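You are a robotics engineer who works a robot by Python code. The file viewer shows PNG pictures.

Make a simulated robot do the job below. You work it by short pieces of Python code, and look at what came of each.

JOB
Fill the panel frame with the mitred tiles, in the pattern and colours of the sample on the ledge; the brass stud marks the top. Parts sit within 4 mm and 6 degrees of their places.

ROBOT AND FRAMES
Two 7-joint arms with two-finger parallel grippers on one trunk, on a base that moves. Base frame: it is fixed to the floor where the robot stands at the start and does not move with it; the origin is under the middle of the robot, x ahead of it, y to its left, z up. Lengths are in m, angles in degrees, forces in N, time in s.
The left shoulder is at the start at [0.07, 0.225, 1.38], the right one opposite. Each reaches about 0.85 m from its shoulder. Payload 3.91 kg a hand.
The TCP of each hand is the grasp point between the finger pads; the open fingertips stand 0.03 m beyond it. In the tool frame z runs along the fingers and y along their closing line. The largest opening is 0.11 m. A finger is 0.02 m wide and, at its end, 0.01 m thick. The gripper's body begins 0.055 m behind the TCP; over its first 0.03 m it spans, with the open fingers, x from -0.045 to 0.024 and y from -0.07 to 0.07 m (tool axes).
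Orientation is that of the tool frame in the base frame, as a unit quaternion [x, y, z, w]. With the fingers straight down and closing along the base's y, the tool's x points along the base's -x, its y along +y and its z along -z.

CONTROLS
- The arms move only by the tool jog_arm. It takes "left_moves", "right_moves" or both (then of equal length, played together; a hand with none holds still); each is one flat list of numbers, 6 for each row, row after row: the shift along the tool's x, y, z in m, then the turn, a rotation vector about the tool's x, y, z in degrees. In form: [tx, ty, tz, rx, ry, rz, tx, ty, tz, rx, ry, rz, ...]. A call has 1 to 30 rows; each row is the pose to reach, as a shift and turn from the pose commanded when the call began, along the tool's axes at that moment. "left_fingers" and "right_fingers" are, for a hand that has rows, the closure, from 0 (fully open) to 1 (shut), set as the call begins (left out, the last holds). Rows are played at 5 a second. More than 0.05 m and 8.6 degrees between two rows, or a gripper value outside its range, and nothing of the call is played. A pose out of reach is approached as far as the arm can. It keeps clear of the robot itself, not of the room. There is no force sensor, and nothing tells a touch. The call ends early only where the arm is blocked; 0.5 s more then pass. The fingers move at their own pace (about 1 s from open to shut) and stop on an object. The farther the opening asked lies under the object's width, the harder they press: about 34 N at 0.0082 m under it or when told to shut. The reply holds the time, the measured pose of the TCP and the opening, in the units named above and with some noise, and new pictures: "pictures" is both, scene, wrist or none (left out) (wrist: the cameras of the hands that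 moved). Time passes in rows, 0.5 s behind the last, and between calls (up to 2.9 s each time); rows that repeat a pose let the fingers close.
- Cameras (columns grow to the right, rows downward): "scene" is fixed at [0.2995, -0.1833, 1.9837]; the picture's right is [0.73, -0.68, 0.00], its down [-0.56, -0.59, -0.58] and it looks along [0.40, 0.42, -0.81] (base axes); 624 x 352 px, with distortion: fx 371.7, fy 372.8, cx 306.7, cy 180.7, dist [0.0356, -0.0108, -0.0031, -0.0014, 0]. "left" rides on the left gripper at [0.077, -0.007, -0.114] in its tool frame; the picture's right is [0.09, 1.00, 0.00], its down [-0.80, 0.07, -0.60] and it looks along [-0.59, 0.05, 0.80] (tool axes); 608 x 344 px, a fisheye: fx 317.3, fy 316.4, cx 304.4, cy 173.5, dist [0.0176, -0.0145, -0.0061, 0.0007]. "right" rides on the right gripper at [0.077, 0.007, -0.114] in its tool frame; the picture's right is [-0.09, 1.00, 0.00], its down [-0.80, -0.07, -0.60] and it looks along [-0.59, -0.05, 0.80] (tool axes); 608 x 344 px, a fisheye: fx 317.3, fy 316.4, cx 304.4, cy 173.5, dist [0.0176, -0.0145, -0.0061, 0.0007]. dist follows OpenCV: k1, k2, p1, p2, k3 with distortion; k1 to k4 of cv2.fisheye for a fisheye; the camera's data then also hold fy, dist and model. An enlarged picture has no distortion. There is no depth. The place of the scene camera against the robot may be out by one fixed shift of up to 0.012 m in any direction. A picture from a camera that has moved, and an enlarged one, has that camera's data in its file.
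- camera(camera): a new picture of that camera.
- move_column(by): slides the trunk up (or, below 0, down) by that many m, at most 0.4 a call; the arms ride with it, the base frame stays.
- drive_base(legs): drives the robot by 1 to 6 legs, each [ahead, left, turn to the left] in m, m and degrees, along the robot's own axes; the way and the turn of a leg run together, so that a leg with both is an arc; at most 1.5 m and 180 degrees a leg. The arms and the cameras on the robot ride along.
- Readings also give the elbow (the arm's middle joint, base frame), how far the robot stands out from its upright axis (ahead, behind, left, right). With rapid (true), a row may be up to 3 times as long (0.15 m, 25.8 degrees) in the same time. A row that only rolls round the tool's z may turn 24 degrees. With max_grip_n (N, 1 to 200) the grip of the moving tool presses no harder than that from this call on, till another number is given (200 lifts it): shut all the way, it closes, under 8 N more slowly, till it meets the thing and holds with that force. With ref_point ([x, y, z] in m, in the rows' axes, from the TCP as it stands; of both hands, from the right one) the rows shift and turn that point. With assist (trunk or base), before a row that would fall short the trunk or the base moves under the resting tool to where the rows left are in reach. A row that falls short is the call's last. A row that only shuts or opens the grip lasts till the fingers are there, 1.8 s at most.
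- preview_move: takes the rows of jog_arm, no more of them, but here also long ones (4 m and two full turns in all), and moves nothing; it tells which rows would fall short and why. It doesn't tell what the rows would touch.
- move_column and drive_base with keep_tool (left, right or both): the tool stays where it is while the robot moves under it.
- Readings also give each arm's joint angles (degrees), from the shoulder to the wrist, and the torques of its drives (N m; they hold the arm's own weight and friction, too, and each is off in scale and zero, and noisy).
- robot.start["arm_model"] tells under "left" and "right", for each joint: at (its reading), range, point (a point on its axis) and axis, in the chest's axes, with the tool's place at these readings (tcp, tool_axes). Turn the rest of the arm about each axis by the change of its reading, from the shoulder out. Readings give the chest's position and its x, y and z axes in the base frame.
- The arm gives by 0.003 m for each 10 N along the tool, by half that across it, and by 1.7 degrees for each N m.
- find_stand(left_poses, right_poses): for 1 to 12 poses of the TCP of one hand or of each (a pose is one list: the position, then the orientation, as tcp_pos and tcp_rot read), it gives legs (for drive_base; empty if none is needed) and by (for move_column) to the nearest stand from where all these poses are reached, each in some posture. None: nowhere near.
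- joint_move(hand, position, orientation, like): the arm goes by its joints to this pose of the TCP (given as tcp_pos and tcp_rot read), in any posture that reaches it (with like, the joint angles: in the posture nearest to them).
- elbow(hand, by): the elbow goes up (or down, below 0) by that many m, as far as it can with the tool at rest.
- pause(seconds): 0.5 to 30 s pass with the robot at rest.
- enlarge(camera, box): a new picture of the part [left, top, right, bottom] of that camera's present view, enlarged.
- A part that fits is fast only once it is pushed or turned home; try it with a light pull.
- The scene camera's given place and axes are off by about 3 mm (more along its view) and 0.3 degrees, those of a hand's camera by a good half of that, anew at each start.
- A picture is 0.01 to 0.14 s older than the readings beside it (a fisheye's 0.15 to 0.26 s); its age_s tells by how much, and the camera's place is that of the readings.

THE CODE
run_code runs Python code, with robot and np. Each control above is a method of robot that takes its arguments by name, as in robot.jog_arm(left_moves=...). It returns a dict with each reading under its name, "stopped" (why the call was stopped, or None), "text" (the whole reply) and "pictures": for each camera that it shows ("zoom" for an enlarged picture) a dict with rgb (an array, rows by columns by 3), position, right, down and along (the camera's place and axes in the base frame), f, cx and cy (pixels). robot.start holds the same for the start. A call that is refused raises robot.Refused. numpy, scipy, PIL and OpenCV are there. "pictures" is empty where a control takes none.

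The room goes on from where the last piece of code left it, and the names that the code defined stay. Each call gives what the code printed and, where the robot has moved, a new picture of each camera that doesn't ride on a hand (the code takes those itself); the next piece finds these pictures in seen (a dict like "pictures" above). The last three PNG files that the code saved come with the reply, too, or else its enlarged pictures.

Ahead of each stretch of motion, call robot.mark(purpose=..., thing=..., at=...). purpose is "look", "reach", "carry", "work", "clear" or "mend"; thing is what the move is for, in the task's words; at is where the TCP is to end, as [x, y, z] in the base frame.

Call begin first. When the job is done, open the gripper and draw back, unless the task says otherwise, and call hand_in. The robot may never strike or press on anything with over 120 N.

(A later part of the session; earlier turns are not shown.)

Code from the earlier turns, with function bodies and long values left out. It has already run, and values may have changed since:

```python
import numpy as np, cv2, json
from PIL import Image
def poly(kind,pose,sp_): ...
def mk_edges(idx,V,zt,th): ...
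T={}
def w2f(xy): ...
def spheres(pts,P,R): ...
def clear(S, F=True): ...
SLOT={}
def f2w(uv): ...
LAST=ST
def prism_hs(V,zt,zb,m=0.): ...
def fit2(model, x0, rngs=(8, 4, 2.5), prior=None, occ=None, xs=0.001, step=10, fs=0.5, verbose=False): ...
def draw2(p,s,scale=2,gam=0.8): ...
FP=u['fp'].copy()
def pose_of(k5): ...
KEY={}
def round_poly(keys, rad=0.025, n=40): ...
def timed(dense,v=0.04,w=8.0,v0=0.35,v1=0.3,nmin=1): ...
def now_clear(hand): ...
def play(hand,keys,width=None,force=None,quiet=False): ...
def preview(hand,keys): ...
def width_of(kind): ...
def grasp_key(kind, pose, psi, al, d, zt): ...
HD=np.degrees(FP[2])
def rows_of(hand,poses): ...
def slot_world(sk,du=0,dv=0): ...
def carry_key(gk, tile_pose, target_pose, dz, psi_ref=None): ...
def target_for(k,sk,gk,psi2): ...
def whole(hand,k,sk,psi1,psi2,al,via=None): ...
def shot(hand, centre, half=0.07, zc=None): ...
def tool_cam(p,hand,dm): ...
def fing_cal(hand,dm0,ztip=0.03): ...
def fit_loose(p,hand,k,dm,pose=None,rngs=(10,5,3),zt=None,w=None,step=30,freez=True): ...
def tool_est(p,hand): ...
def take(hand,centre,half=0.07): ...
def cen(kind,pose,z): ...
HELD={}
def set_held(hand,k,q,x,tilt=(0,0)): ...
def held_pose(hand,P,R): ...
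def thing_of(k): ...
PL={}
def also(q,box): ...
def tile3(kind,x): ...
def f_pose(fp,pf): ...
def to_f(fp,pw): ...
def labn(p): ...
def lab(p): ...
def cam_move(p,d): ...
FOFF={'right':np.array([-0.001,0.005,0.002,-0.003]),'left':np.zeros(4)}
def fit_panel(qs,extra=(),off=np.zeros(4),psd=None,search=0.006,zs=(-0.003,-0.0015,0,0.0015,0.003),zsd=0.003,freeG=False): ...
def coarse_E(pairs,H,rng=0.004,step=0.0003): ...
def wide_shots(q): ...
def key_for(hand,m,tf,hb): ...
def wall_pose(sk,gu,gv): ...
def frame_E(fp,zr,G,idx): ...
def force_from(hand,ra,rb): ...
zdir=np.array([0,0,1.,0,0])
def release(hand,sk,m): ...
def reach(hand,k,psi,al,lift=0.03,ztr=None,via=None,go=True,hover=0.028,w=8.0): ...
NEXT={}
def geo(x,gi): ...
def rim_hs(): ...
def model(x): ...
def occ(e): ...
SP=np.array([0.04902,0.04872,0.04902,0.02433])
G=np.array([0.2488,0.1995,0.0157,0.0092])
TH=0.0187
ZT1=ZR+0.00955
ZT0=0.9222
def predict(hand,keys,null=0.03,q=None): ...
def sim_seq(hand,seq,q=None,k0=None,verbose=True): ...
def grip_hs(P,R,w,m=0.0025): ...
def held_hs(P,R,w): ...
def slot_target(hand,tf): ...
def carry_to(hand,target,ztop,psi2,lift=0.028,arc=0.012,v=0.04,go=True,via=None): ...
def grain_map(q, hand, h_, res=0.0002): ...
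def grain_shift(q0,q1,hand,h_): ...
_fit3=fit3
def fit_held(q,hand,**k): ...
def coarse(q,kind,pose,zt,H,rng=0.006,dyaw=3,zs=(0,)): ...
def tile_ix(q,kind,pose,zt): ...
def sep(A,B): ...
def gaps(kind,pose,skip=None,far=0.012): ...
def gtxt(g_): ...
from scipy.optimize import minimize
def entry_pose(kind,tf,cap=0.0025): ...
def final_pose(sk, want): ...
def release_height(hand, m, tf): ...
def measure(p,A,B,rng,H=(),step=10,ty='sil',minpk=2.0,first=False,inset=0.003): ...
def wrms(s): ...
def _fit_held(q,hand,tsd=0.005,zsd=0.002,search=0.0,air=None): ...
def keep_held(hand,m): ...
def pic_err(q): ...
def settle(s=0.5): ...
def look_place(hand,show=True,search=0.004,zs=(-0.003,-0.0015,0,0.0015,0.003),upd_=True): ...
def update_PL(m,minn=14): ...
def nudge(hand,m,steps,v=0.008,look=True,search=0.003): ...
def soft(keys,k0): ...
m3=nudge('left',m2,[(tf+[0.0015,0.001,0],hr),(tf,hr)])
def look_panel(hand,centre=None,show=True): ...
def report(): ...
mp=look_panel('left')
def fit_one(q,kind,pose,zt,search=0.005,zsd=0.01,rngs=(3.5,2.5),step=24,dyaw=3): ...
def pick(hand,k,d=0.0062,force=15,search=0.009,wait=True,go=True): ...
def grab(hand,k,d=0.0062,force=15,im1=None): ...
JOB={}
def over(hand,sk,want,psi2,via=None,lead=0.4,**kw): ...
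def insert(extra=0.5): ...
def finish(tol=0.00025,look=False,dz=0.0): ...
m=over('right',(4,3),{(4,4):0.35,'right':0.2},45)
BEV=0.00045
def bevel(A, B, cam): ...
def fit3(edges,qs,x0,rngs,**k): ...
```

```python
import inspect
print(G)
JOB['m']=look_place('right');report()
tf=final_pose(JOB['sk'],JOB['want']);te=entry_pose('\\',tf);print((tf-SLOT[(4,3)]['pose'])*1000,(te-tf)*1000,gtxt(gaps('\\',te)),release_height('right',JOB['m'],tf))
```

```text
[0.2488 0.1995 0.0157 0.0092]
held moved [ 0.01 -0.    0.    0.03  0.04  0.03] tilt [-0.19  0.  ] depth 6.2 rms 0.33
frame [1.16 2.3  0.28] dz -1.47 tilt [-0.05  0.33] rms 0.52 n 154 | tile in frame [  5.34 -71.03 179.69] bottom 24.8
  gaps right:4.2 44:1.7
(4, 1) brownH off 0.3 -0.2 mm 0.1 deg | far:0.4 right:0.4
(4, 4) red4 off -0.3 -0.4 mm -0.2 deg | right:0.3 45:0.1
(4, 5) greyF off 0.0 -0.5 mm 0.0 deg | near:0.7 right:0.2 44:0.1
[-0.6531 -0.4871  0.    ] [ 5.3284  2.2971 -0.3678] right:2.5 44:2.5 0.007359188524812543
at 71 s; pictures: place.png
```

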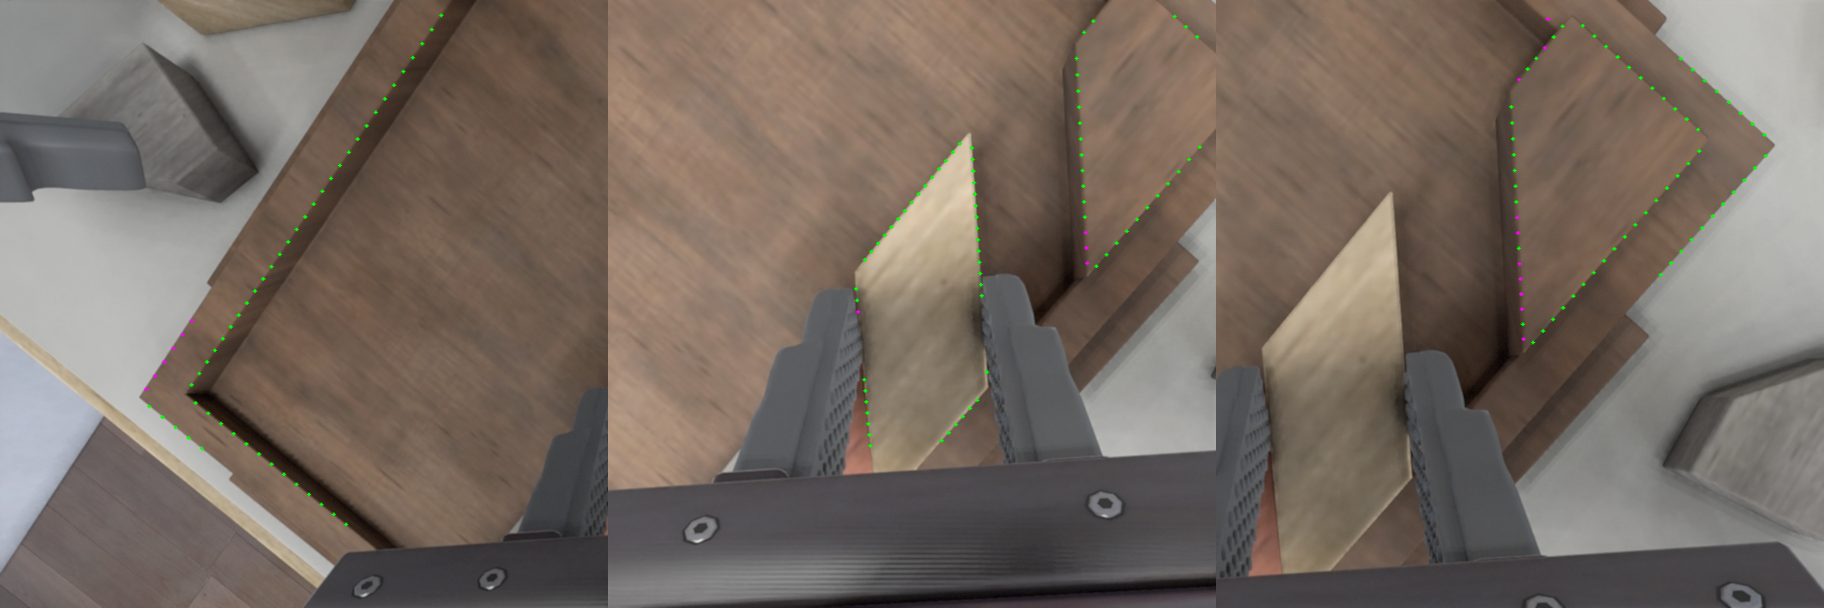

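```python
m=insert()
```

```text
t 72.0 right rows 4 err mm [ 0.2 -1.2  1.3] deg [-0.09 -0.3 ] w 0.0342 q [91.4, -3.7, -119.0, 72.6, -37.3, -6.9, -56.7] clear [0.091 0.273 0.073] chest z 1.3274
held moved [ 0.01  0.01 -0.01  0.05 -0.02  0.06] tilt [-0.15  0.11] depth 6.2 rms 0.11
frame [1.45 1.91 0.29] dz -1.68 tilt [-0.13  0.31] rms 0.61 n 148 | tile in frame [   0.31  -74.1  -179.86] bottom 7.6
  gaps right:1.0 44:0.3
  commanded [ -4.8   -3.51 -17.42] missed by [-0.23  0.44  0.22  0.15] F [-0.  -0.4  1. ]
at 72 s; pictures: scene, place.png
```

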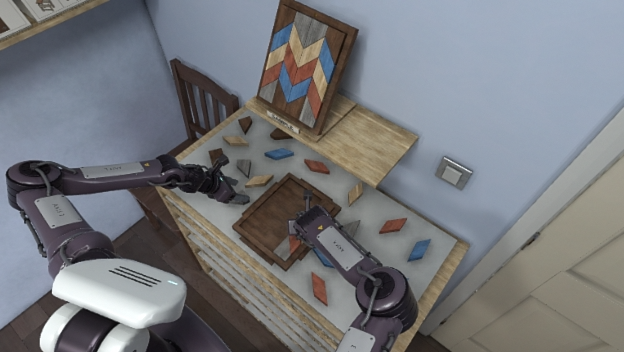

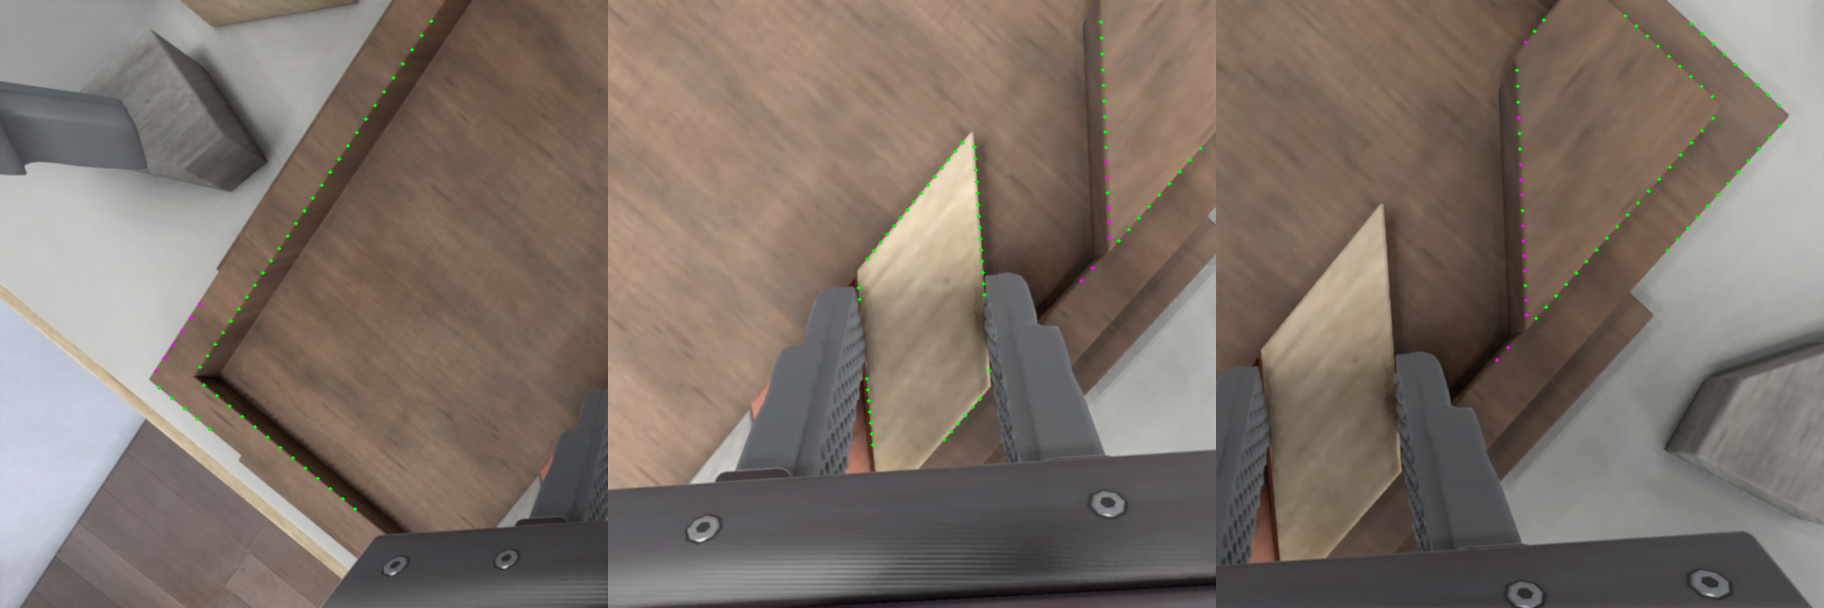

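```python
finish()
print(whole('right','blue1',(4,2),8,45,38))
keys=reach('right','blue1',8,38,go=False)
```

```text
t 73.0 right rows 1 err mm [-1.2  0.1  1.4] deg [ 0.22 -0.14] w 0.0342 q [91.3, -3.3, -119.0, 73.1, -37.1, -7.2, -56.6] clear [0.093 0.276 0.073] chest z 1.3263
t 74.0 right rows 1 err mm [ 0.8 -2.6 -0.5] deg [ 0.02 -0.25] w 0.043 q [91.4, -3.4, -119.1, 73.1, -37.3, -7.3, -56.5] clear [0.094 0.275 0.071] chest z 1.3254
('every row is in reach', array([[   1.  ,   29.79,    0.15,    0.13,    0.05,   84.6 ,   24.54, -117.21,   62.63,  -29.64,  -12.72,  -57.39],
       [   1.  ,   23.18,    0.08,    0.24,    0.06,   82.47,    0.18, -112.54,   65.08,  -30.66,  -11.25,  -71.1 ]]), array([22.578,  0.026,  0.128,  0.048]))
reach blue1 13 rows; worst [19.854  0.016  0.128  0.076] every row is in reach end q [  88.   26. -117.   66.  -32.  -13.  -56.]
at 74 s; pictures: scene
```

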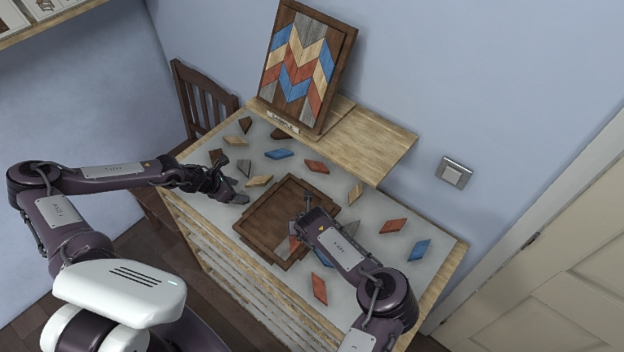

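```python
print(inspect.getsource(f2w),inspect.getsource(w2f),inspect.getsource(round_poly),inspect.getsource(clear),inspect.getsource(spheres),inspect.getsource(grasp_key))
pr=predict('right',keys)
for k_,p_ in zip(keys,pr): print(np.round(w2f(k_[:2]),3),k_[2:].round(3),p_[1:5].round(3))
print({k:(np.round(w2f(t['pose'][:2]),3).tolist(),round(np.degrees(t['pose'][2])-HD),t['kind'],t.get('placed')) for k,t in T.items()})
```

```text
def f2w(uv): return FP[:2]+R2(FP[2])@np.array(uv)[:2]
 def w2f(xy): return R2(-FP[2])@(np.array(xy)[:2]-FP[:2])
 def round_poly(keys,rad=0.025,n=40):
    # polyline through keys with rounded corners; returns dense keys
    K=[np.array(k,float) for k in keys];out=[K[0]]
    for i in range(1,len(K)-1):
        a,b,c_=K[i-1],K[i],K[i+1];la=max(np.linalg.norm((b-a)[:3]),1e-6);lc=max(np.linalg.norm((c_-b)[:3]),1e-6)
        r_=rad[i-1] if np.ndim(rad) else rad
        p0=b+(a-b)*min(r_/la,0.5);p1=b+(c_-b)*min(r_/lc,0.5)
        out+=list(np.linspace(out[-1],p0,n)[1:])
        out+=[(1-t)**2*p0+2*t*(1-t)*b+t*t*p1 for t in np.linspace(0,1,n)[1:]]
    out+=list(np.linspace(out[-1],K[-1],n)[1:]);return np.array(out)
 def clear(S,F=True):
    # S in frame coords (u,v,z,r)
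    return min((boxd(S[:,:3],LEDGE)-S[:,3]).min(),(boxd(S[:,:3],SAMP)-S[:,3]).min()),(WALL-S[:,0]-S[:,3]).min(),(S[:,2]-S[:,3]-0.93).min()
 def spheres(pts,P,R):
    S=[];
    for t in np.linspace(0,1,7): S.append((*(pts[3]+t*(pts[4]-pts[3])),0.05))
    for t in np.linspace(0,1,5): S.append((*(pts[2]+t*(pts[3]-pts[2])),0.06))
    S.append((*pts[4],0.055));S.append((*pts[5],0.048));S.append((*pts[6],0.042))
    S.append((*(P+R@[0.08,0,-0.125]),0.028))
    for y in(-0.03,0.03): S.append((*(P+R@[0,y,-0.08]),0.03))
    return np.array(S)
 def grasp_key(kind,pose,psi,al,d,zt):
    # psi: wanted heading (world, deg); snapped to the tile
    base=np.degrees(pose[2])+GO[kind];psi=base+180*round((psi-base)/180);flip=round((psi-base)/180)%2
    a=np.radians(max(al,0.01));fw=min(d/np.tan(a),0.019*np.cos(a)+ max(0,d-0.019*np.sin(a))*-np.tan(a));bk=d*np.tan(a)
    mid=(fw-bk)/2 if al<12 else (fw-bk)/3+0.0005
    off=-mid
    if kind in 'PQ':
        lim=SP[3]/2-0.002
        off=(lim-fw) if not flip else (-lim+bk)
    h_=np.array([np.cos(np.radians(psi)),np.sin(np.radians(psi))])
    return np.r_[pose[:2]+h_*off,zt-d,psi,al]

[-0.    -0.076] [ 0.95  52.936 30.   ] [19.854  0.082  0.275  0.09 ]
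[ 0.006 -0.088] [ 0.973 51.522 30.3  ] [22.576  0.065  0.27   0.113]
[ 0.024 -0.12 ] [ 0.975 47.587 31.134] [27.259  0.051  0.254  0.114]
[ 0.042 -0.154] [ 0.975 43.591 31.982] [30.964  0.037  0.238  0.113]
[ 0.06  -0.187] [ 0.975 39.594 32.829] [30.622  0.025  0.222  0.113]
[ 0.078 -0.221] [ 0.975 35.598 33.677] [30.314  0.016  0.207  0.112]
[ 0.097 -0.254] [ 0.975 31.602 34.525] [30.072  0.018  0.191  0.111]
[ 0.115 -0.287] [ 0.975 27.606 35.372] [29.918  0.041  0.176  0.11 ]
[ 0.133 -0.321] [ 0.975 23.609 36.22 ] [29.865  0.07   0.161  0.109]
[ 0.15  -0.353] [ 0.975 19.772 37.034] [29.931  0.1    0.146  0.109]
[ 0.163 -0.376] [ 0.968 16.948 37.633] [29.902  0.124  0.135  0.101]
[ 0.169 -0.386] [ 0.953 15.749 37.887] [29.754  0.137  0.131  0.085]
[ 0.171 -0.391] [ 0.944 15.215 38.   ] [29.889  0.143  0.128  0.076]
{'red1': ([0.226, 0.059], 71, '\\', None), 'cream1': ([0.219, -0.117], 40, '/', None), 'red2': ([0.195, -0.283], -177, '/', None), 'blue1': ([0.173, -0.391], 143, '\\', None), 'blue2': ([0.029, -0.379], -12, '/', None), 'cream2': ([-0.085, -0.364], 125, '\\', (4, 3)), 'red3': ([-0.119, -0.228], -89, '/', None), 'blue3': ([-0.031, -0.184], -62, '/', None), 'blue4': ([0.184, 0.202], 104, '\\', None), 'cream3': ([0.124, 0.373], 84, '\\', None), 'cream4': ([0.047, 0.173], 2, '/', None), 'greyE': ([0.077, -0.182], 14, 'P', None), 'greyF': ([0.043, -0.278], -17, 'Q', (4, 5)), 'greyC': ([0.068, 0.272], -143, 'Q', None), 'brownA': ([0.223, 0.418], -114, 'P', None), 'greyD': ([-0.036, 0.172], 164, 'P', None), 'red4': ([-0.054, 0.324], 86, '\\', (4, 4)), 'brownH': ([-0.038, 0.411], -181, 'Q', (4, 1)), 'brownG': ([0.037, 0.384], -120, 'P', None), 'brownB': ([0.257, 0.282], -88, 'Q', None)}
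at 74 s; pictures: none, as the robot has not moved
```

```python
def K(u,v,z,psi,al): return np.r_[f2w([u,v]),z,psi+HD,al]
def reach(hand,k,psi,al,lift=0.03,ztr=None,via=None,go=True,hover=0.028,w=8.0,show=False):
    k0=KEY[hand];gk=grasp_key(T[k]['kind'],T[k]['pose'],psi+HD,al,0.0065,ZT0);hv=gk+hover*zdir
    a=k0.copy();a[2]=max(k0[2]+lift,0.975) if ztr is None else ztr
    b=hv.copy();b[2]=max(hv[2]+0.02,min(a[2],0.975));b[[0,1,3,4]]-=(hv-k0)[[0,1,3,4]]*0.05
    via=[] if via is None else list(via)
    pts_=[k0]+([a] if lift else [])+via+[b,hv];rad=([0.025] if lift else [])+[0.09]*len(via)+[0.025]
    keys=timed(round_poly(pts_,rad=rad),w=w,v1=0.15)
    pr=predict(hand,keys);pv=preview(hand,keys);print('reach',k,len(keys),'rows; worst',pr[:,1:5].min(0).round(3),pv,'end q',pr[-1,5:].round())
    if show:
        for k_,p_ in zip(keys,pr): print(np.round(w2f(k_[:2]),3),k_[2].round(3),round(k_[3]-HD),round(k_[4]),p_[1:5].round(3),p_[5:].round())
    if not go: return keys
    if pv!='every row is in reach' or pr[:,2].min()<0.012: raise RuntimeError('not safe')
    robot.mark(purpose='reach',thing=thing_of(k),at=[float(c_) for c_ in pose_of(gk)[0]])
    play(hand,keys,width=width_of(T[k]['kind'])+0.018);NEXT[hand]=k
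via=[K(0.045,-0.27,0.975,24,35)]
keys=reach('right','blue1',8,38,via=via,go=False)
if predict('right',keys)[:,2].min()>0.03:
    reach('right','blue1',8,38,via=via);pick('right','blue1',go=False)
```

```text
reach blue1 13 rows; worst [19.875  0.042  0.128  0.076] every row is in reach end q [  88.   26. -117.   66.  -32.  -12.  -56.]
reach blue1 13 rows; worst [19.875  0.042  0.128  0.076] every row is in reach end q [  88.   26. -117.   66.  -32.  -12.  -56.]
t 77.1 right rows 13 err mm [-2.  -1.8  1.2] deg [0.31 0.17] w 0.0528 q [92.1, 25.2, -124.4, 68.7, -29.4, -11.5, -50.8] clear [0.146 0.131 0.077] chest z 1.3282
tile off [ 3.41  2.01  0.17 -2.33] rms 0.14 n 46
at 78 s; pictures: scene, pick.png
```

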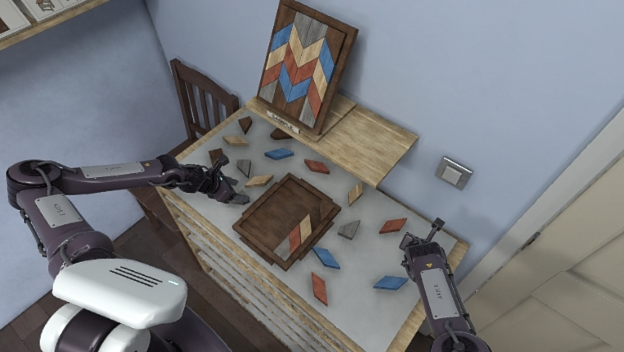

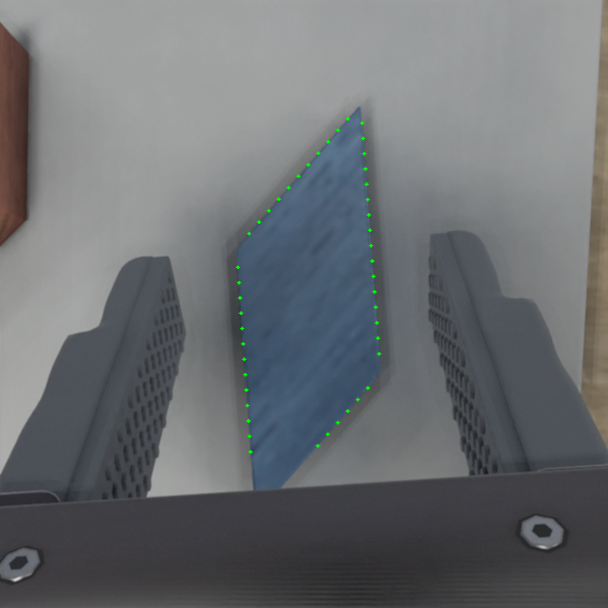

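```python
grab('right','blue1',d=0.006)
want={(4,3):0.9,(4,1):0.9,'right':0.2}
tf=final_pose((4,2),want);te=entry_pose('\\',tf);print((tf-SLOT[(4,2)]['pose'])*1000,gtxt(gaps('\\',tf)),(te-tf)*1000,gtxt(gaps('\\',te)))
via=lambda a,b:[K(0.06,-0.26,a[2],24,38)]
keys=carry_to('right',slot_target('right',te),ZT1+TH+0.0055,45+HD,via=via,go=False)
for k_,p_ in zip(keys,predict('right',keys)): print(np.round(w2f(k_[:2]),3),k_[2:].round(3),p_[1:5].round(3))
```

```text
t 78.9 right rows 4 err mm [-0.9 -2.5  0.4] deg [-0.12  0.  ] w 0.0528 q [86.5, 23.7, -121.0, 63.5, -28.5, -12.4, -54.2] clear [0.154 0.126 0.047] chest z 1.3279
t 80.8 right rows 1 err mm [-0.9 -2.9  0.4] deg [-0.12  0.  ] w 0.034 q [86.5, 23.8, -121.0, 63.5, -28.5, -12.5, -54.3] clear [0.154 0.126 0.047] chest z 1.3279
gripped: shift [-0.98  0.26 -0.06 -0.41] depth 5.6 rms 0.21
[-0.386  -0.4878  0.    ] right:0.2 41:0.9 43:0.9 [0.725  0.7261 0.5749] right:0.9 41:0.9 43:0.9
carry 13 rows; worst [22.743  0.045  0.126  0.065] every row is in reach end q [  86.   -0. -113.   66.  -32.  -10.  -68.]
[ 0.174 -0.387] [ 0.932 15.098 38.   ] [27.331  0.143  0.126  0.065]
[ 0.168 -0.379] [ 0.959 15.728 38.   ] [28.776  0.128  0.131  0.091]
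[ 0.144 -0.352] [ 0.962 19.302 38.   ] [29.245  0.104  0.155  0.095]
[ 0.118 -0.324] [ 0.962 23.045 38.   ] [29.579  0.08   0.181  0.095]
[ 0.093 -0.296] [ 0.962 26.805 38.   ] [29.967  0.06   0.205  0.095]
[ 0.073 -0.264] [ 0.962 30.832 38.   ] [30.562  0.048  0.225  0.095]
[ 0.061 -0.229] [ 0.962 35.061 38.   ] [31.389  0.045  0.236  0.095]
[ 0.057 -0.191] [ 0.962 39.269 38.   ] [32.314  0.047  0.239  0.095]
[ 0.055 -0.154] [ 0.962 43.438 38.   ] [33.149  0.048  0.24   0.095]
[ 0.054 -0.118] [ 0.962 47.34  38.   ] [29.892  0.048  0.241  0.095]
[ 0.052 -0.092] [ 0.962 50.294 38.   ] [25.966  0.049  0.241  0.095]
[ 0.052 -0.075] [ 0.959 52.199 38.   ] [23.211  0.051  0.241  0.091]
[ 0.052 -0.073] [ 0.95  52.334 38.   ] [22.743  0.057  0.241  0.083]
at 81 s; pictures: scene, pick.png
```

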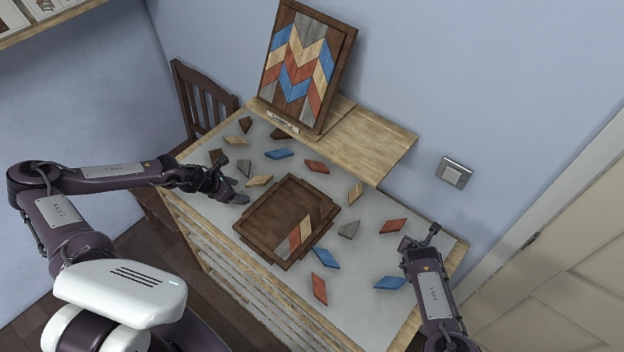

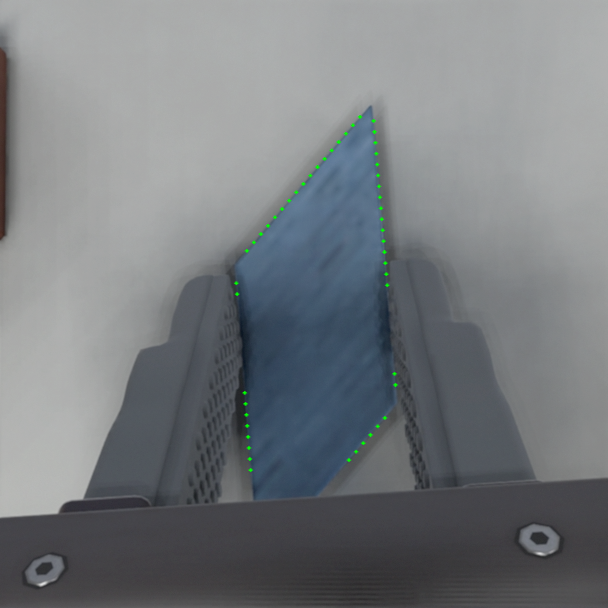

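```python
def entry_pose(kind,tf,cap=0.0025):
    ks_=list(gaps(kind,tf,far=0.009))
    def gv(x): g_=gaps(kind,tf+[x[0]/1000,x[1]/1000,x[2]/57.3],far=1);return np.array([g_[k_] for k_ in ks_])*1000
    r=minimize(lambda x:-x[3]+0.004*(x[0]**2+x[1]**2)+0.3*x[2]**2,np.zeros(4),constraints=[dict(type='ineq',fun=lambda x:np.r_[gv(x)-x[3],cap*1000-x[3]])],method='SLSQP',options=dict(eps=1e-3))
    g0=r.x[3];x=r.x[:3]
    if g0<cap*1000-0.05:
        r2=minimize(lambda y:(np.maximum(0,cap*1000-gv(y))**2).sum()+0.004*(y[0]**2+y[1]**2)+3*y[2]**2,x,constraints=[dict(type='ineq',fun=lambda y:gv(y)-(g0-0.03))],method='SLSQP',options=dict(eps=1e-3));x=r2.x
    return tf+[x[0]/1000,x[1]/1000,x[2]/57.3]
te=entry_pose('\\',tf);print((te-tf)*1000,gtxt(gaps('\\',te)))
m=over('right',(4,2),want,45,via=via,lead=0.0)
```

```text
[2.284  2.302  0.5703] right:2.5 41:0.9 43:0.9
final [-0.386  -0.4878] right:0.2 41:0.9 43:0.9 | entry [2.284 2.302] right:2.5 41:0.9 43:0.9
carry 13 rows; worst [22.28   0.046  0.126  0.065] every row is in reach end q [  86.   -1. -113.   66.  -32.  -10.  -68.]
t 83.8 right rows 13 err mm [-0.5 -1.3 -0. ] deg [-0.1  -0.16] w 0.034 q [88.4, -0.6, -116.2, 68.4, -31.0, -9.7, -64.2] clear [0.058 0.24  0.082] chest z 1.3271
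held moved [ 0.01 -0.05 -0.    0.33 -0.05  0.04] tilt [0.02 0.1 ] depth 5.9 rms 0.22
frame [1.77 3.03 0.17] dz -0.98 tilt [-0.1   0.15] rms 0.56 n 164 | tile in frame [ 50.92 -73.98 179.7 ] bottom 24.7
  gaps right:1.3 41:0.2 43:1.0
at 84 s; pictures: scene, place.png
```

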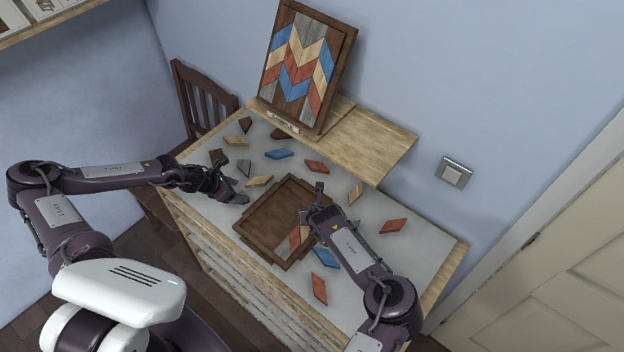

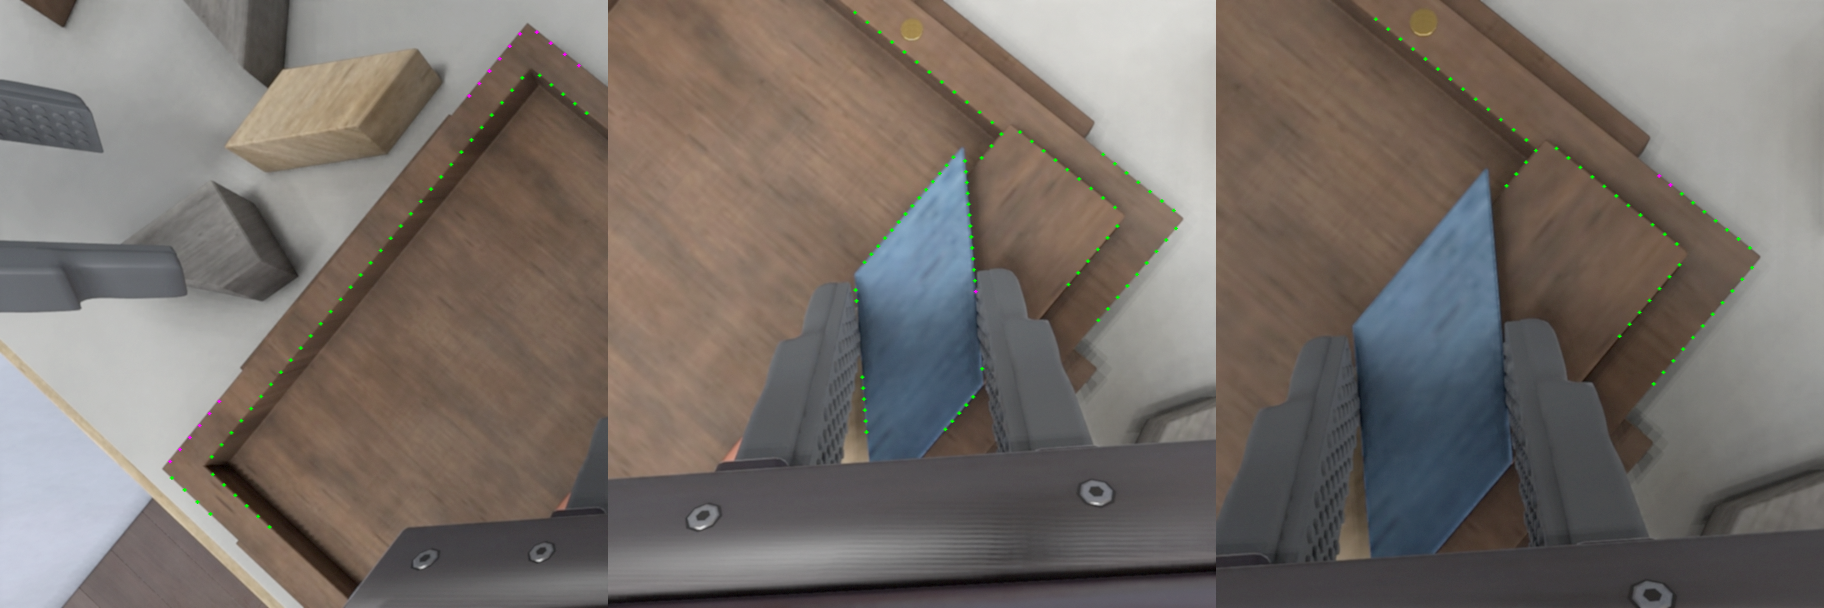

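```python
def stage(hb=0.0203,te=None):
    hand,sk,want,m=JOB['hand'],JOB['sk'],JOB['want'],JOB['m'];kind=SLOT[sk]['kind']
    tf=final_pose(sk,want);te=entry_pose(kind,tf) if te is None else te
    JOB['m']=m=nudge(hand,m,[(te,hb)]);return m
def descend(extra=0.0,te=None):
    # straight down from a staged pose, then slide to the place
    hand,sk,want,m=JOB['hand'],JOB['sk'],JOB['want'],JOB['m'];kind=SLOT[sk]['kind']
    tf=final_pose(sk,want);te=entry_pose(kind,tf) if te is None else te;hr=release_height(hand,m,tf)
    tp=tf+(te-tf)*extra
    JOB['m']=m=nudge(hand,m,[(te,m['hb']-0.0012),(te,hr+0.0005),(tp,hr)]);return m
m=stage()
```

```text
t 85.1 right rows 2 err mm [-0.3 -1.  -0.3] deg [-0.15 -0.22] w 0.034 q [87.9, -1.1, -116.5, 67.1, -30.5, -9.0, -65.0] clear [0.06  0.239 0.078] chest z 1.3271
held moved [-0.06 -0.07  0.    0.24 -0.05  0.02] tilt [-0.18  0.17] depth 6.2 rms 0.22
frame [1.33 2.56 0.23] dz -0.96 tilt [-0.1   0.15] rms 0.57 n 170 | tile in frame [  52.15  -72.34 -179.85] bottom 20.5
  gaps right:2.8 41:1.0 43:1.0
  commanded [ 0.88  1.34 -4.37] missed by [0.35 0.31 0.21 0.04] F [ 0.1 -0.1 -0.1]
at 86 s; pictures: scene, place.png
```

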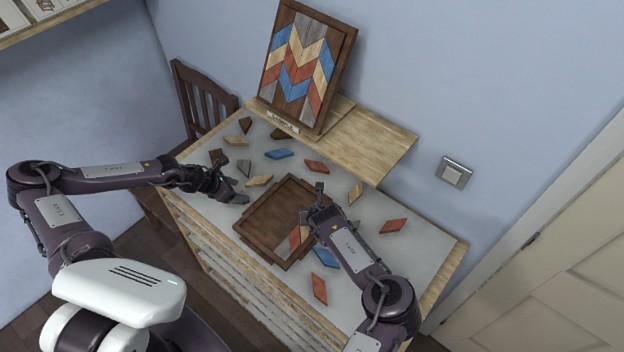

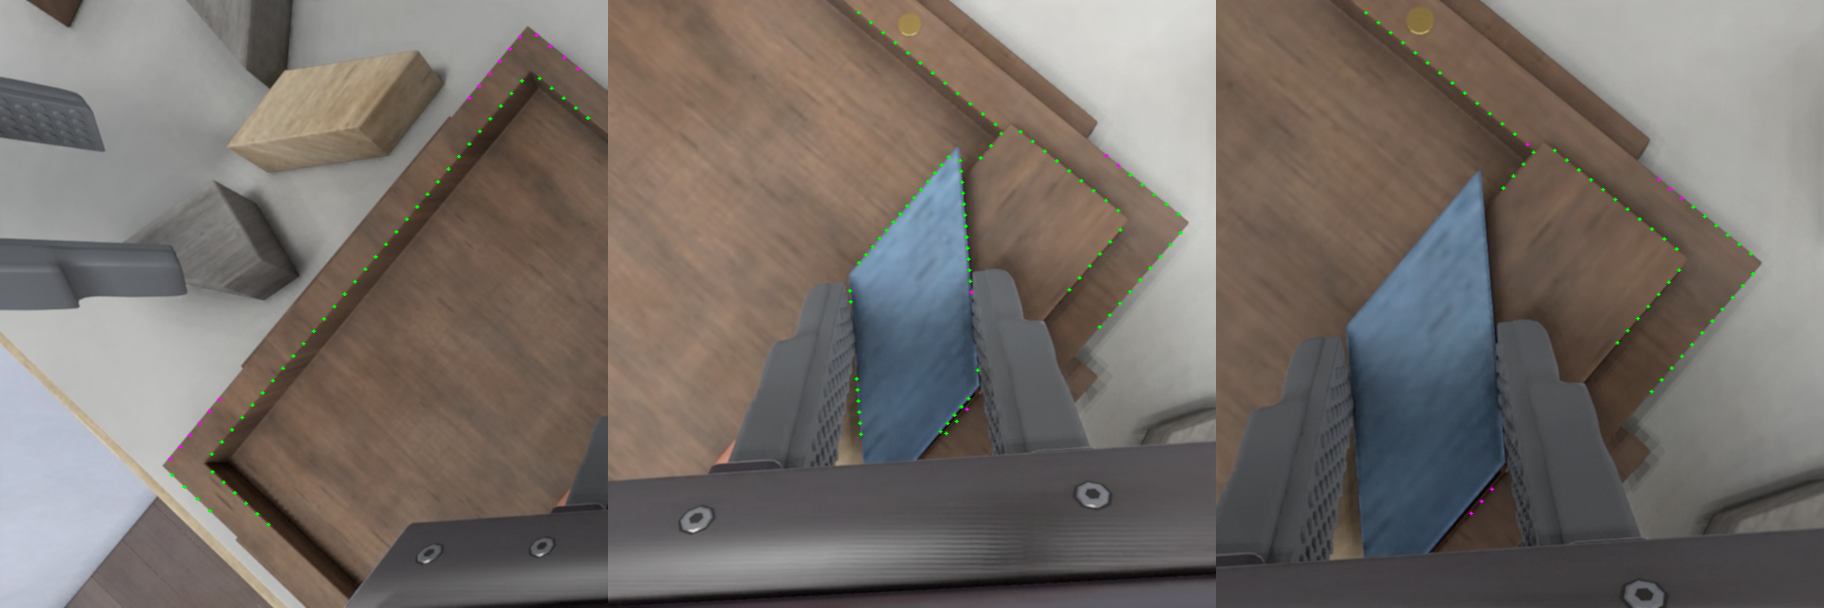

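```python
m=descend(te=JOB['m']['rel']*[1,1,0]+[0,0,(JOB['m']['rel'][2]+np.pi/2)%np.pi-np.pi/2])
```

```text
t 86.6 right rows 4 err mm [-0.4 -1.4 -0.3] deg [ 0.02 -0.22] w 0.034 q [86.7, -1.4, -118.4, 66.7, -28.4, -9.3, -64.9] clear [0.073 0.242 0.064] chest z 1.3287
held moved [-0.08 -0.04 -0.02  0.13 -0.04  0.03] tilt [-0.06  0.22] depth 6.0 rms 0.16
frame [1.21 2.39 0.16] dz -0.84 tilt [-0.14  0.18] rms 0.57 n 167 | tile in frame [  49.57  -74.8  -179.9 ] bottom 7.1
  gaps right:0.3 41:1.0 43:0.9
  commanded [ -2.79  -2.7  -13.15] missed by [ 0.22  0.24 -0.22  0.11] F [-1.2  0.   1.5]
at 87 s; pictures: scene, place.png
```

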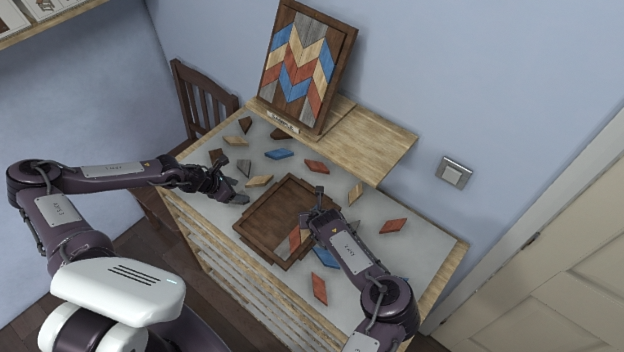

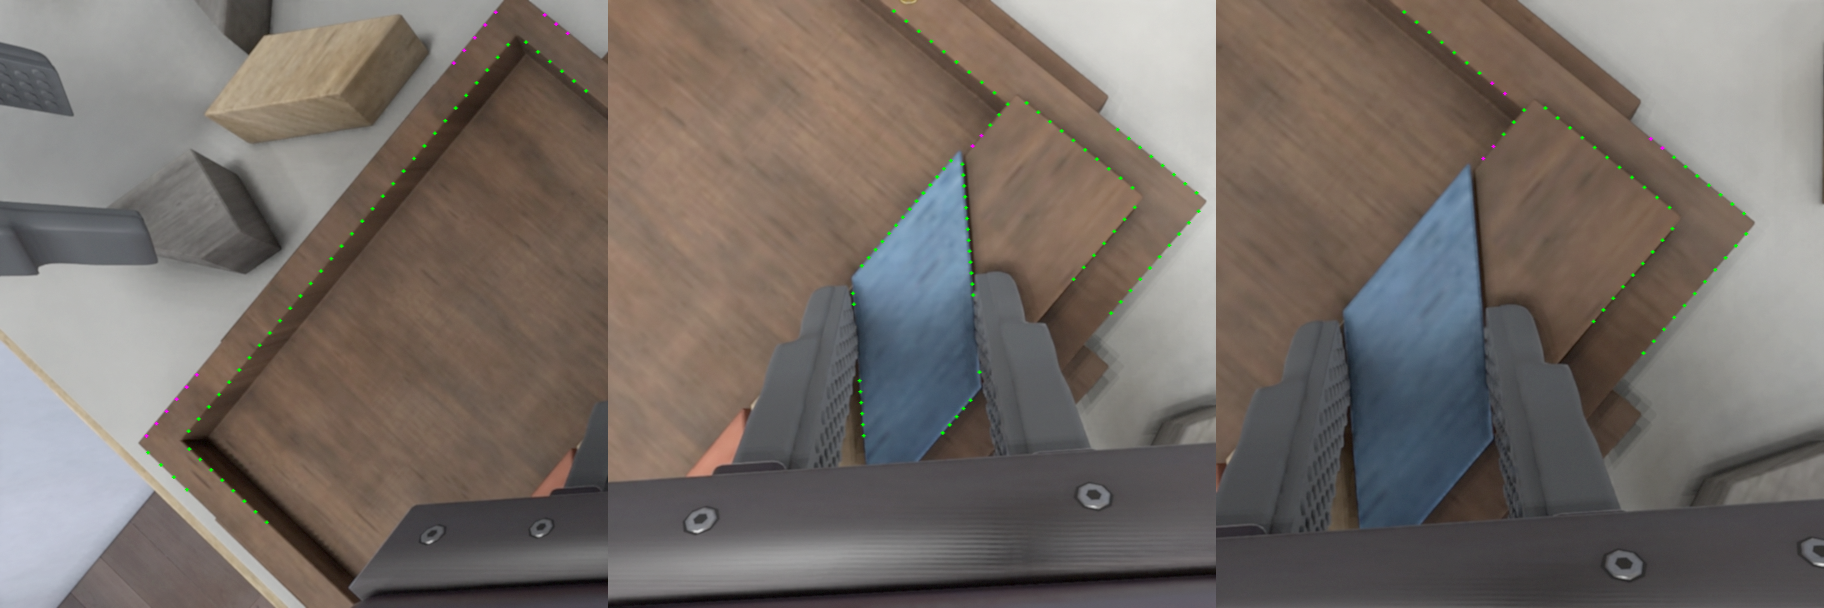

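```python
finish(tol=0.0005)
def path(hand,pts_,rad=0.05,v=0.04,w=8.0,v1=0.2,show=True):
    keys=timed(round_poly([KEY[hand]]+list(pts_),rad=rad),v=v,w=w,v1=v1);pr=predict(hand,keys)
    print(len(keys),'rows; worst',pr[:,:5].min(0).round(3),preview(hand,keys),'end q',pr[-1,5:].round())
    if show:
        for k_,p_ in zip(keys,pr): print(np.round(w2f(k_[:2]),3),k_[2].round(3),round(k_[3]-HD),round(k_[4]),p_[1:5].round(3),p_[5:].round())
    return keys
k0=KEY['right'];a=k0+0.045*zdir
keys=path('right',[a,K(-0.06,-0.22,1.02,28,38),K(-0.10,-0.66,1.10,-10,42)],rad=[0.025,0.1])
```

```text
t 87.9 right rows 1 err mm [-0.5 -2.  -0.7] deg [ 0.03 -0.32] w 0.0432 q [86.7, -1.4, -118.3, 66.6, -28.5, -9.3, -64.8] clear [0.073 0.242 0.064] chest z 1.3287
19 rows; worst [1.    8.289 0.046 0.241 0.084] every row is in reach end q [ 111.  107. -107.  129.  -59.  -23.  -66.]
[ 0.051 -0.073] 0.952 45 38 [21.832  0.057  0.241  0.084] [  88.   -1. -117.   67.  -30.   -8.  -65.]
[ 0.044 -0.083] 0.978 44 38 [25.298  0.046  0.249  0.111] [  91.    2. -114.   73.  -34.  -10.  -62.]
[ 0.021 -0.113] 0.989 40 38 [31.767  0.064  0.273  0.121] [  93.    9. -113.   84.  -36.  -17.  -58.]
[-0.002 -0.144] 0.998 37 38 [34.53   0.086  0.297  0.13 ] [  95.   15. -112.   94.  -39.  -22.  -53.]
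[-0.024 -0.176] 1.007 33 38 [34.983  0.107  0.32   0.139] [  96.   20. -112.  103.  -42.  -26.  -48.]
[-0.042 -0.21 ] 1.015 30 38 [33.179  0.126  0.339  0.148] [  98.   26. -112.  111.  -45.  -30.  -43.]
[-0.055 -0.246] 1.024 26 38 [26.603  0.142  0.353  0.156] [  99.   32. -112.  117.  -48.  -32.  -40.]
[-0.064 -0.284] 1.031 23 39 [21.171  0.16   0.364  0.163] [ 101.   39. -113.  123.  -49.  -34.  -38.]
[-0.069 -0.322] 1.039 19 39 [16.966  0.18   0.37   0.17 ] [ 102.   46. -114.  127.  -50.  -34.  -38.]
[-0.073 -0.361] 1.046 16 39 [13.687  0.204  0.376  0.177] [ 104.   54. -115.  130.  -50.  -35.  -40.]
[-0.076 -0.399] 1.053 13 40 [11.129  0.231  0.381  0.183] [ 106.   62. -116.  133.  -51.  -34.  -43.]
[-0.08  -0.438] 1.06 9 40 [9.351 0.261 0.385 0.19 ] [ 107.   71. -116.  135.  -52.  -33.  -46.]
[-0.083 -0.477] 1.067 6 40 [8.397 0.292 0.39  0.197] [ 109.   79. -116.  136.  -53.  -32.  -50.]
[-0.087 -0.515] 1.074 3 41 [8.289 0.321 0.395 0.203] [ 110.   87. -115.  136.  -54.  -30.  -54.]
[-0.09  -0.554] 1.081 -1 41 [9.019 0.348 0.4   0.21 ] [ 111.   94. -114.  135.  -55.  -28.  -58.]
[-0.094 -0.592] 1.088 -4 41 [10.542  0.376  0.404  0.216] [ 111.  100. -112.  133.  -57.  -26.  -61.]
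[-0.097 -0.624] 1.094 -7 42 [12.378  0.4    0.408  0.222] [ 112.  104. -110.  132.  -58.  -25.  -64.]
[-0.099 -0.647] 1.098 -9 42 [13.934  0.417  0.41   0.226] [ 112.  106. -108.  130.  -58.  -24.  -65.]
[-0.1  -0.66] 1.1 -10 42 [14.979  0.427  0.412  0.228] [ 111.  107. -107.  129.  -59.  -23.  -66.]
at 88 s; pictures: scene
```

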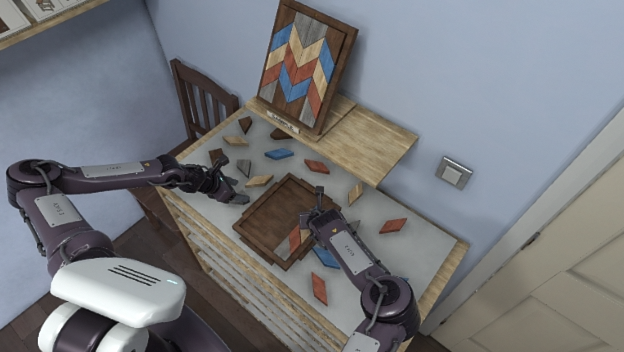

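```python
keys=path('right',[a,K(0.0,-0.22,1.01,30,38),K(-0.02,-0.68,1.11,-6,40)],rad=[0.025,0.1],show=False)
robot.mark(purpose='clear',thing='blue tile',at=[float(c) for c in pose_of(keys[-1])[0]])
play('right',keys)
pick('left','greyD',wait=False,go=False)
```

```text
19 rows; worst [ 1.    21.825  0.043  0.241  0.084] every row is in reach end q [ 113.   92. -110.  110.  -56.  -15.  -70.]
t 92.8 right rows 19 err mm [-1.3 -1.5 -0.1] deg [0.12 0.13] w 0.0432 q [118.0, 92.7, -113.5, 111.7, -57.2, -15.6, -70.1] clear [0.413 0.328 0.24 ] chest z 1.3286
tile off [ 0.82  3.04  0.15 -2.82] rms 0.39 n 37
at 93 s; pictures: scene, pick.png
```

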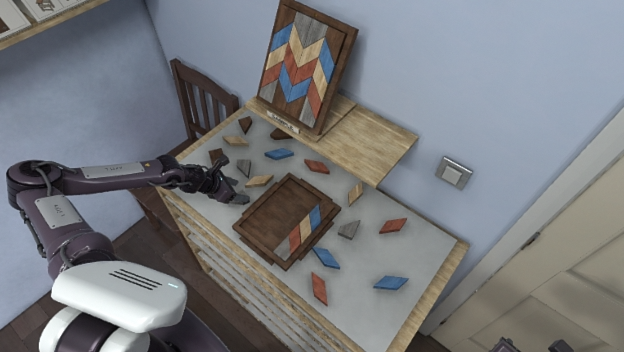

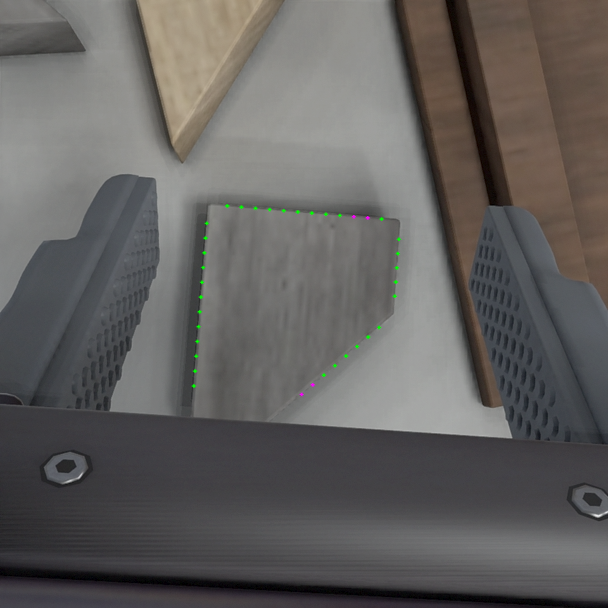

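```python
def finger_pts(gk,w):
    P,R=pose_of(gk)
    return [np.array([[x_,s_*(w/2+y_),z_] for x_ in np.linspace(-.01,.01,5) for y_ in (0,0.011+(0.03-z0)*0.2) for z_ in (z0,)]) @R.T+P for s_ in(1,-1) for z0 in (0.03,0.02,0.01)]
def finger_check(hand,k,psi,al,d=0.0062,extra=0.018,xx=None):
    xx=np.r_[T[k]['pose'],ZT0] if xx is None else xx
    gk=grasp_key(T[k]['kind'],xx[:3],psi+HD,al,d,xx[3]);p=np.vstack(finger_pts(gk,width_of(T[k]['kind'])+extra));p=p[p[:,2]<xx[3]+0.002]
    out={}
    for k2,t in T.items():
        if k2!=k and not t.get('placed') and np.linalg.norm(t['pose'][:2]-xx[:2])<0.13:
            V=poly(t['kind'],t['pose'],SP).astype(np.float32);out[k2]=round(min(-cv2.pointPolygonTest(V*1000,(float(a[0]*1000),float(a[1]*1000)),True) for a in p),1)
    uv=np.array([w2f(a) for a in p]);out['frame']=round(1000*np.maximum(np.abs(uv[:,0])-G[0]/2-G[2],np.abs(uv[:,1])-G[1]/2-G[2]).min(),1)
    return out
print(finger_check('left','greyD',-16,38,xx=T['greyD']['seen']),FOFF)
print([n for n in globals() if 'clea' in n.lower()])
```

```text
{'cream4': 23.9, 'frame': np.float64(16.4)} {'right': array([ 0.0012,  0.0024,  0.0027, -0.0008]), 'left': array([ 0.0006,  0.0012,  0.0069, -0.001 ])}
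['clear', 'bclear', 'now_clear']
at 93 s; pictures: none, as the robot has not moved
```

```python
grab('left','greyD',d=0.0062)
want={'far':0.4,(4,1):0.15}
tf=final_pose((3,1),want);te=entry_pose('P',tf);print((tf-SLOT[(3,1)]['pose'])*1000,gtxt(gaps('P',tf)),(te-tf)*1000,gtxt(gaps('P',te)))
keys=carry_to('left',slot_target('left',te),ZT1+TH+0.0055,0+HD,go=False)
for k_,p_ in zip(keys,predict('left',keys)): print(np.round(w2f(k_[:2]),3),k_[2:].round(3),p_[1:5].round(3))
```

```text
t 94.6 left rows 4 err mm [ 0.5  0.1 -1.2] deg [-0.13 -0.06] w 0.067 q [93.6, 84.0, -128.6, 101.5, -17.3, -4.1, -94.7] clear [0.156 0.338 0.045] chest z 1.3245
t 96.5 left rows 1 err mm [ 0.3  0.8 -1.5] deg [-0.16 -0.44] w 0.0484 q [93.5, 84.0, -128.5, 101.5, -17.5, -4.3, -94.8] clear [0.156 0.337 0.045] chest z 1.3245
gripped: shift [-0.06  0.28  0.13  0.23] depth 6.4 rms 0.37
[ 0.2993 -0.7677  0.    ] far:0.4 41:0.2 42:0.9 [-2.0994  2.434  -0.0065] far:2.5 41:2.6 42:2.5
carry 10 rows; worst [20.953  0.029  0.195  0.065] every row is in reach end q [  87.   41. -112.   86.  -37.  -26.  -52.]
[-0.039  0.175] [ 0.932 -8.905 38.   ] [20.953  0.146  0.338  0.065]
[-0.033  0.167] [ 0.959 -8.386 38.   ] [24.121  0.129  0.332  0.091]
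[-0.011  0.137] [ 0.961 -5.928 38.   ] [25.16   0.108  0.31   0.094]
[0.012 0.106] [ 0.961 -3.399 38.   ] [26.512  0.088  0.288  0.094]
[0.034 0.075] [ 0.961 -0.872 38.   ] [28.323  0.068  0.265  0.094]
[0.057 0.044] [ 0.961  1.655 38.   ] [30.437  0.051  0.243  0.094]
[0.078 0.015] [ 0.961  4.047 38.   ] [32.619  0.037  0.222  0.094]
[ 0.094 -0.007] [ 0.961  5.867 38.   ] [34.404  0.029  0.206  0.094]
[ 0.104 -0.021] [ 0.958  7.043 38.   ] [35.492  0.029  0.195  0.091]
[ 0.105 -0.022] [ 0.949  7.137 38.   ] [35.423  0.038  0.195  0.082]
at 97 s; pictures: scene, pick.png
```

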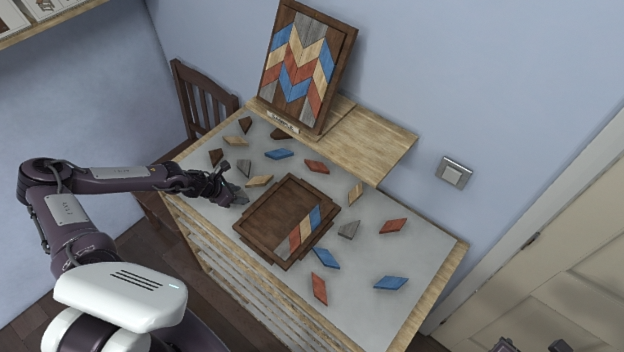

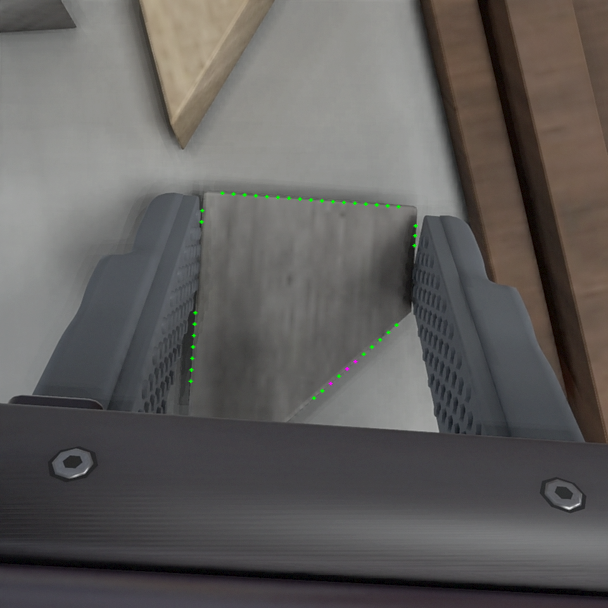

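```python
m=over('left',(3,1),want,0,arc=0.008)
```

```text
final [ 0.2993 -0.7677] far:0.4 41:0.2 42:0.9 | entry [-2.0994  2.434 ] far:2.5 41:2.6 42:2.5
carry 10 rows; worst [20.91   0.032  0.195  0.064] every row is in reach end q [  87.   41. -111.   86.  -37.  -26.  -52.]
t 99.7 left rows 10 err mm [0.4 0.2 0.2] deg [-0.1   0.25] w 0.0484 q [87.9, 42.2, -112.0, 88.0, -37.3, -26.8, -51.9] clear [0.038 0.196 0.082] chest z 1.3255
held moved [ 0.22 -0.12 -0.19  0.72  0.05  0.06] tilt [-1.11 -0.39] depth 7.2 rms 0.26
frame [ 1.93 -0.04  0.64] dz -2.45 tilt [ 1.16 -0.08] rms 0.56 n 138 | tile in frame [107.68 -22.22 179.05] bottom 26.9
  placed tiles differ by 41:(0.0 0.5 -0.1)
  gaps far:4.1 41:3.1 42:3.6
at 100 s; pictures: scene, place.png
```

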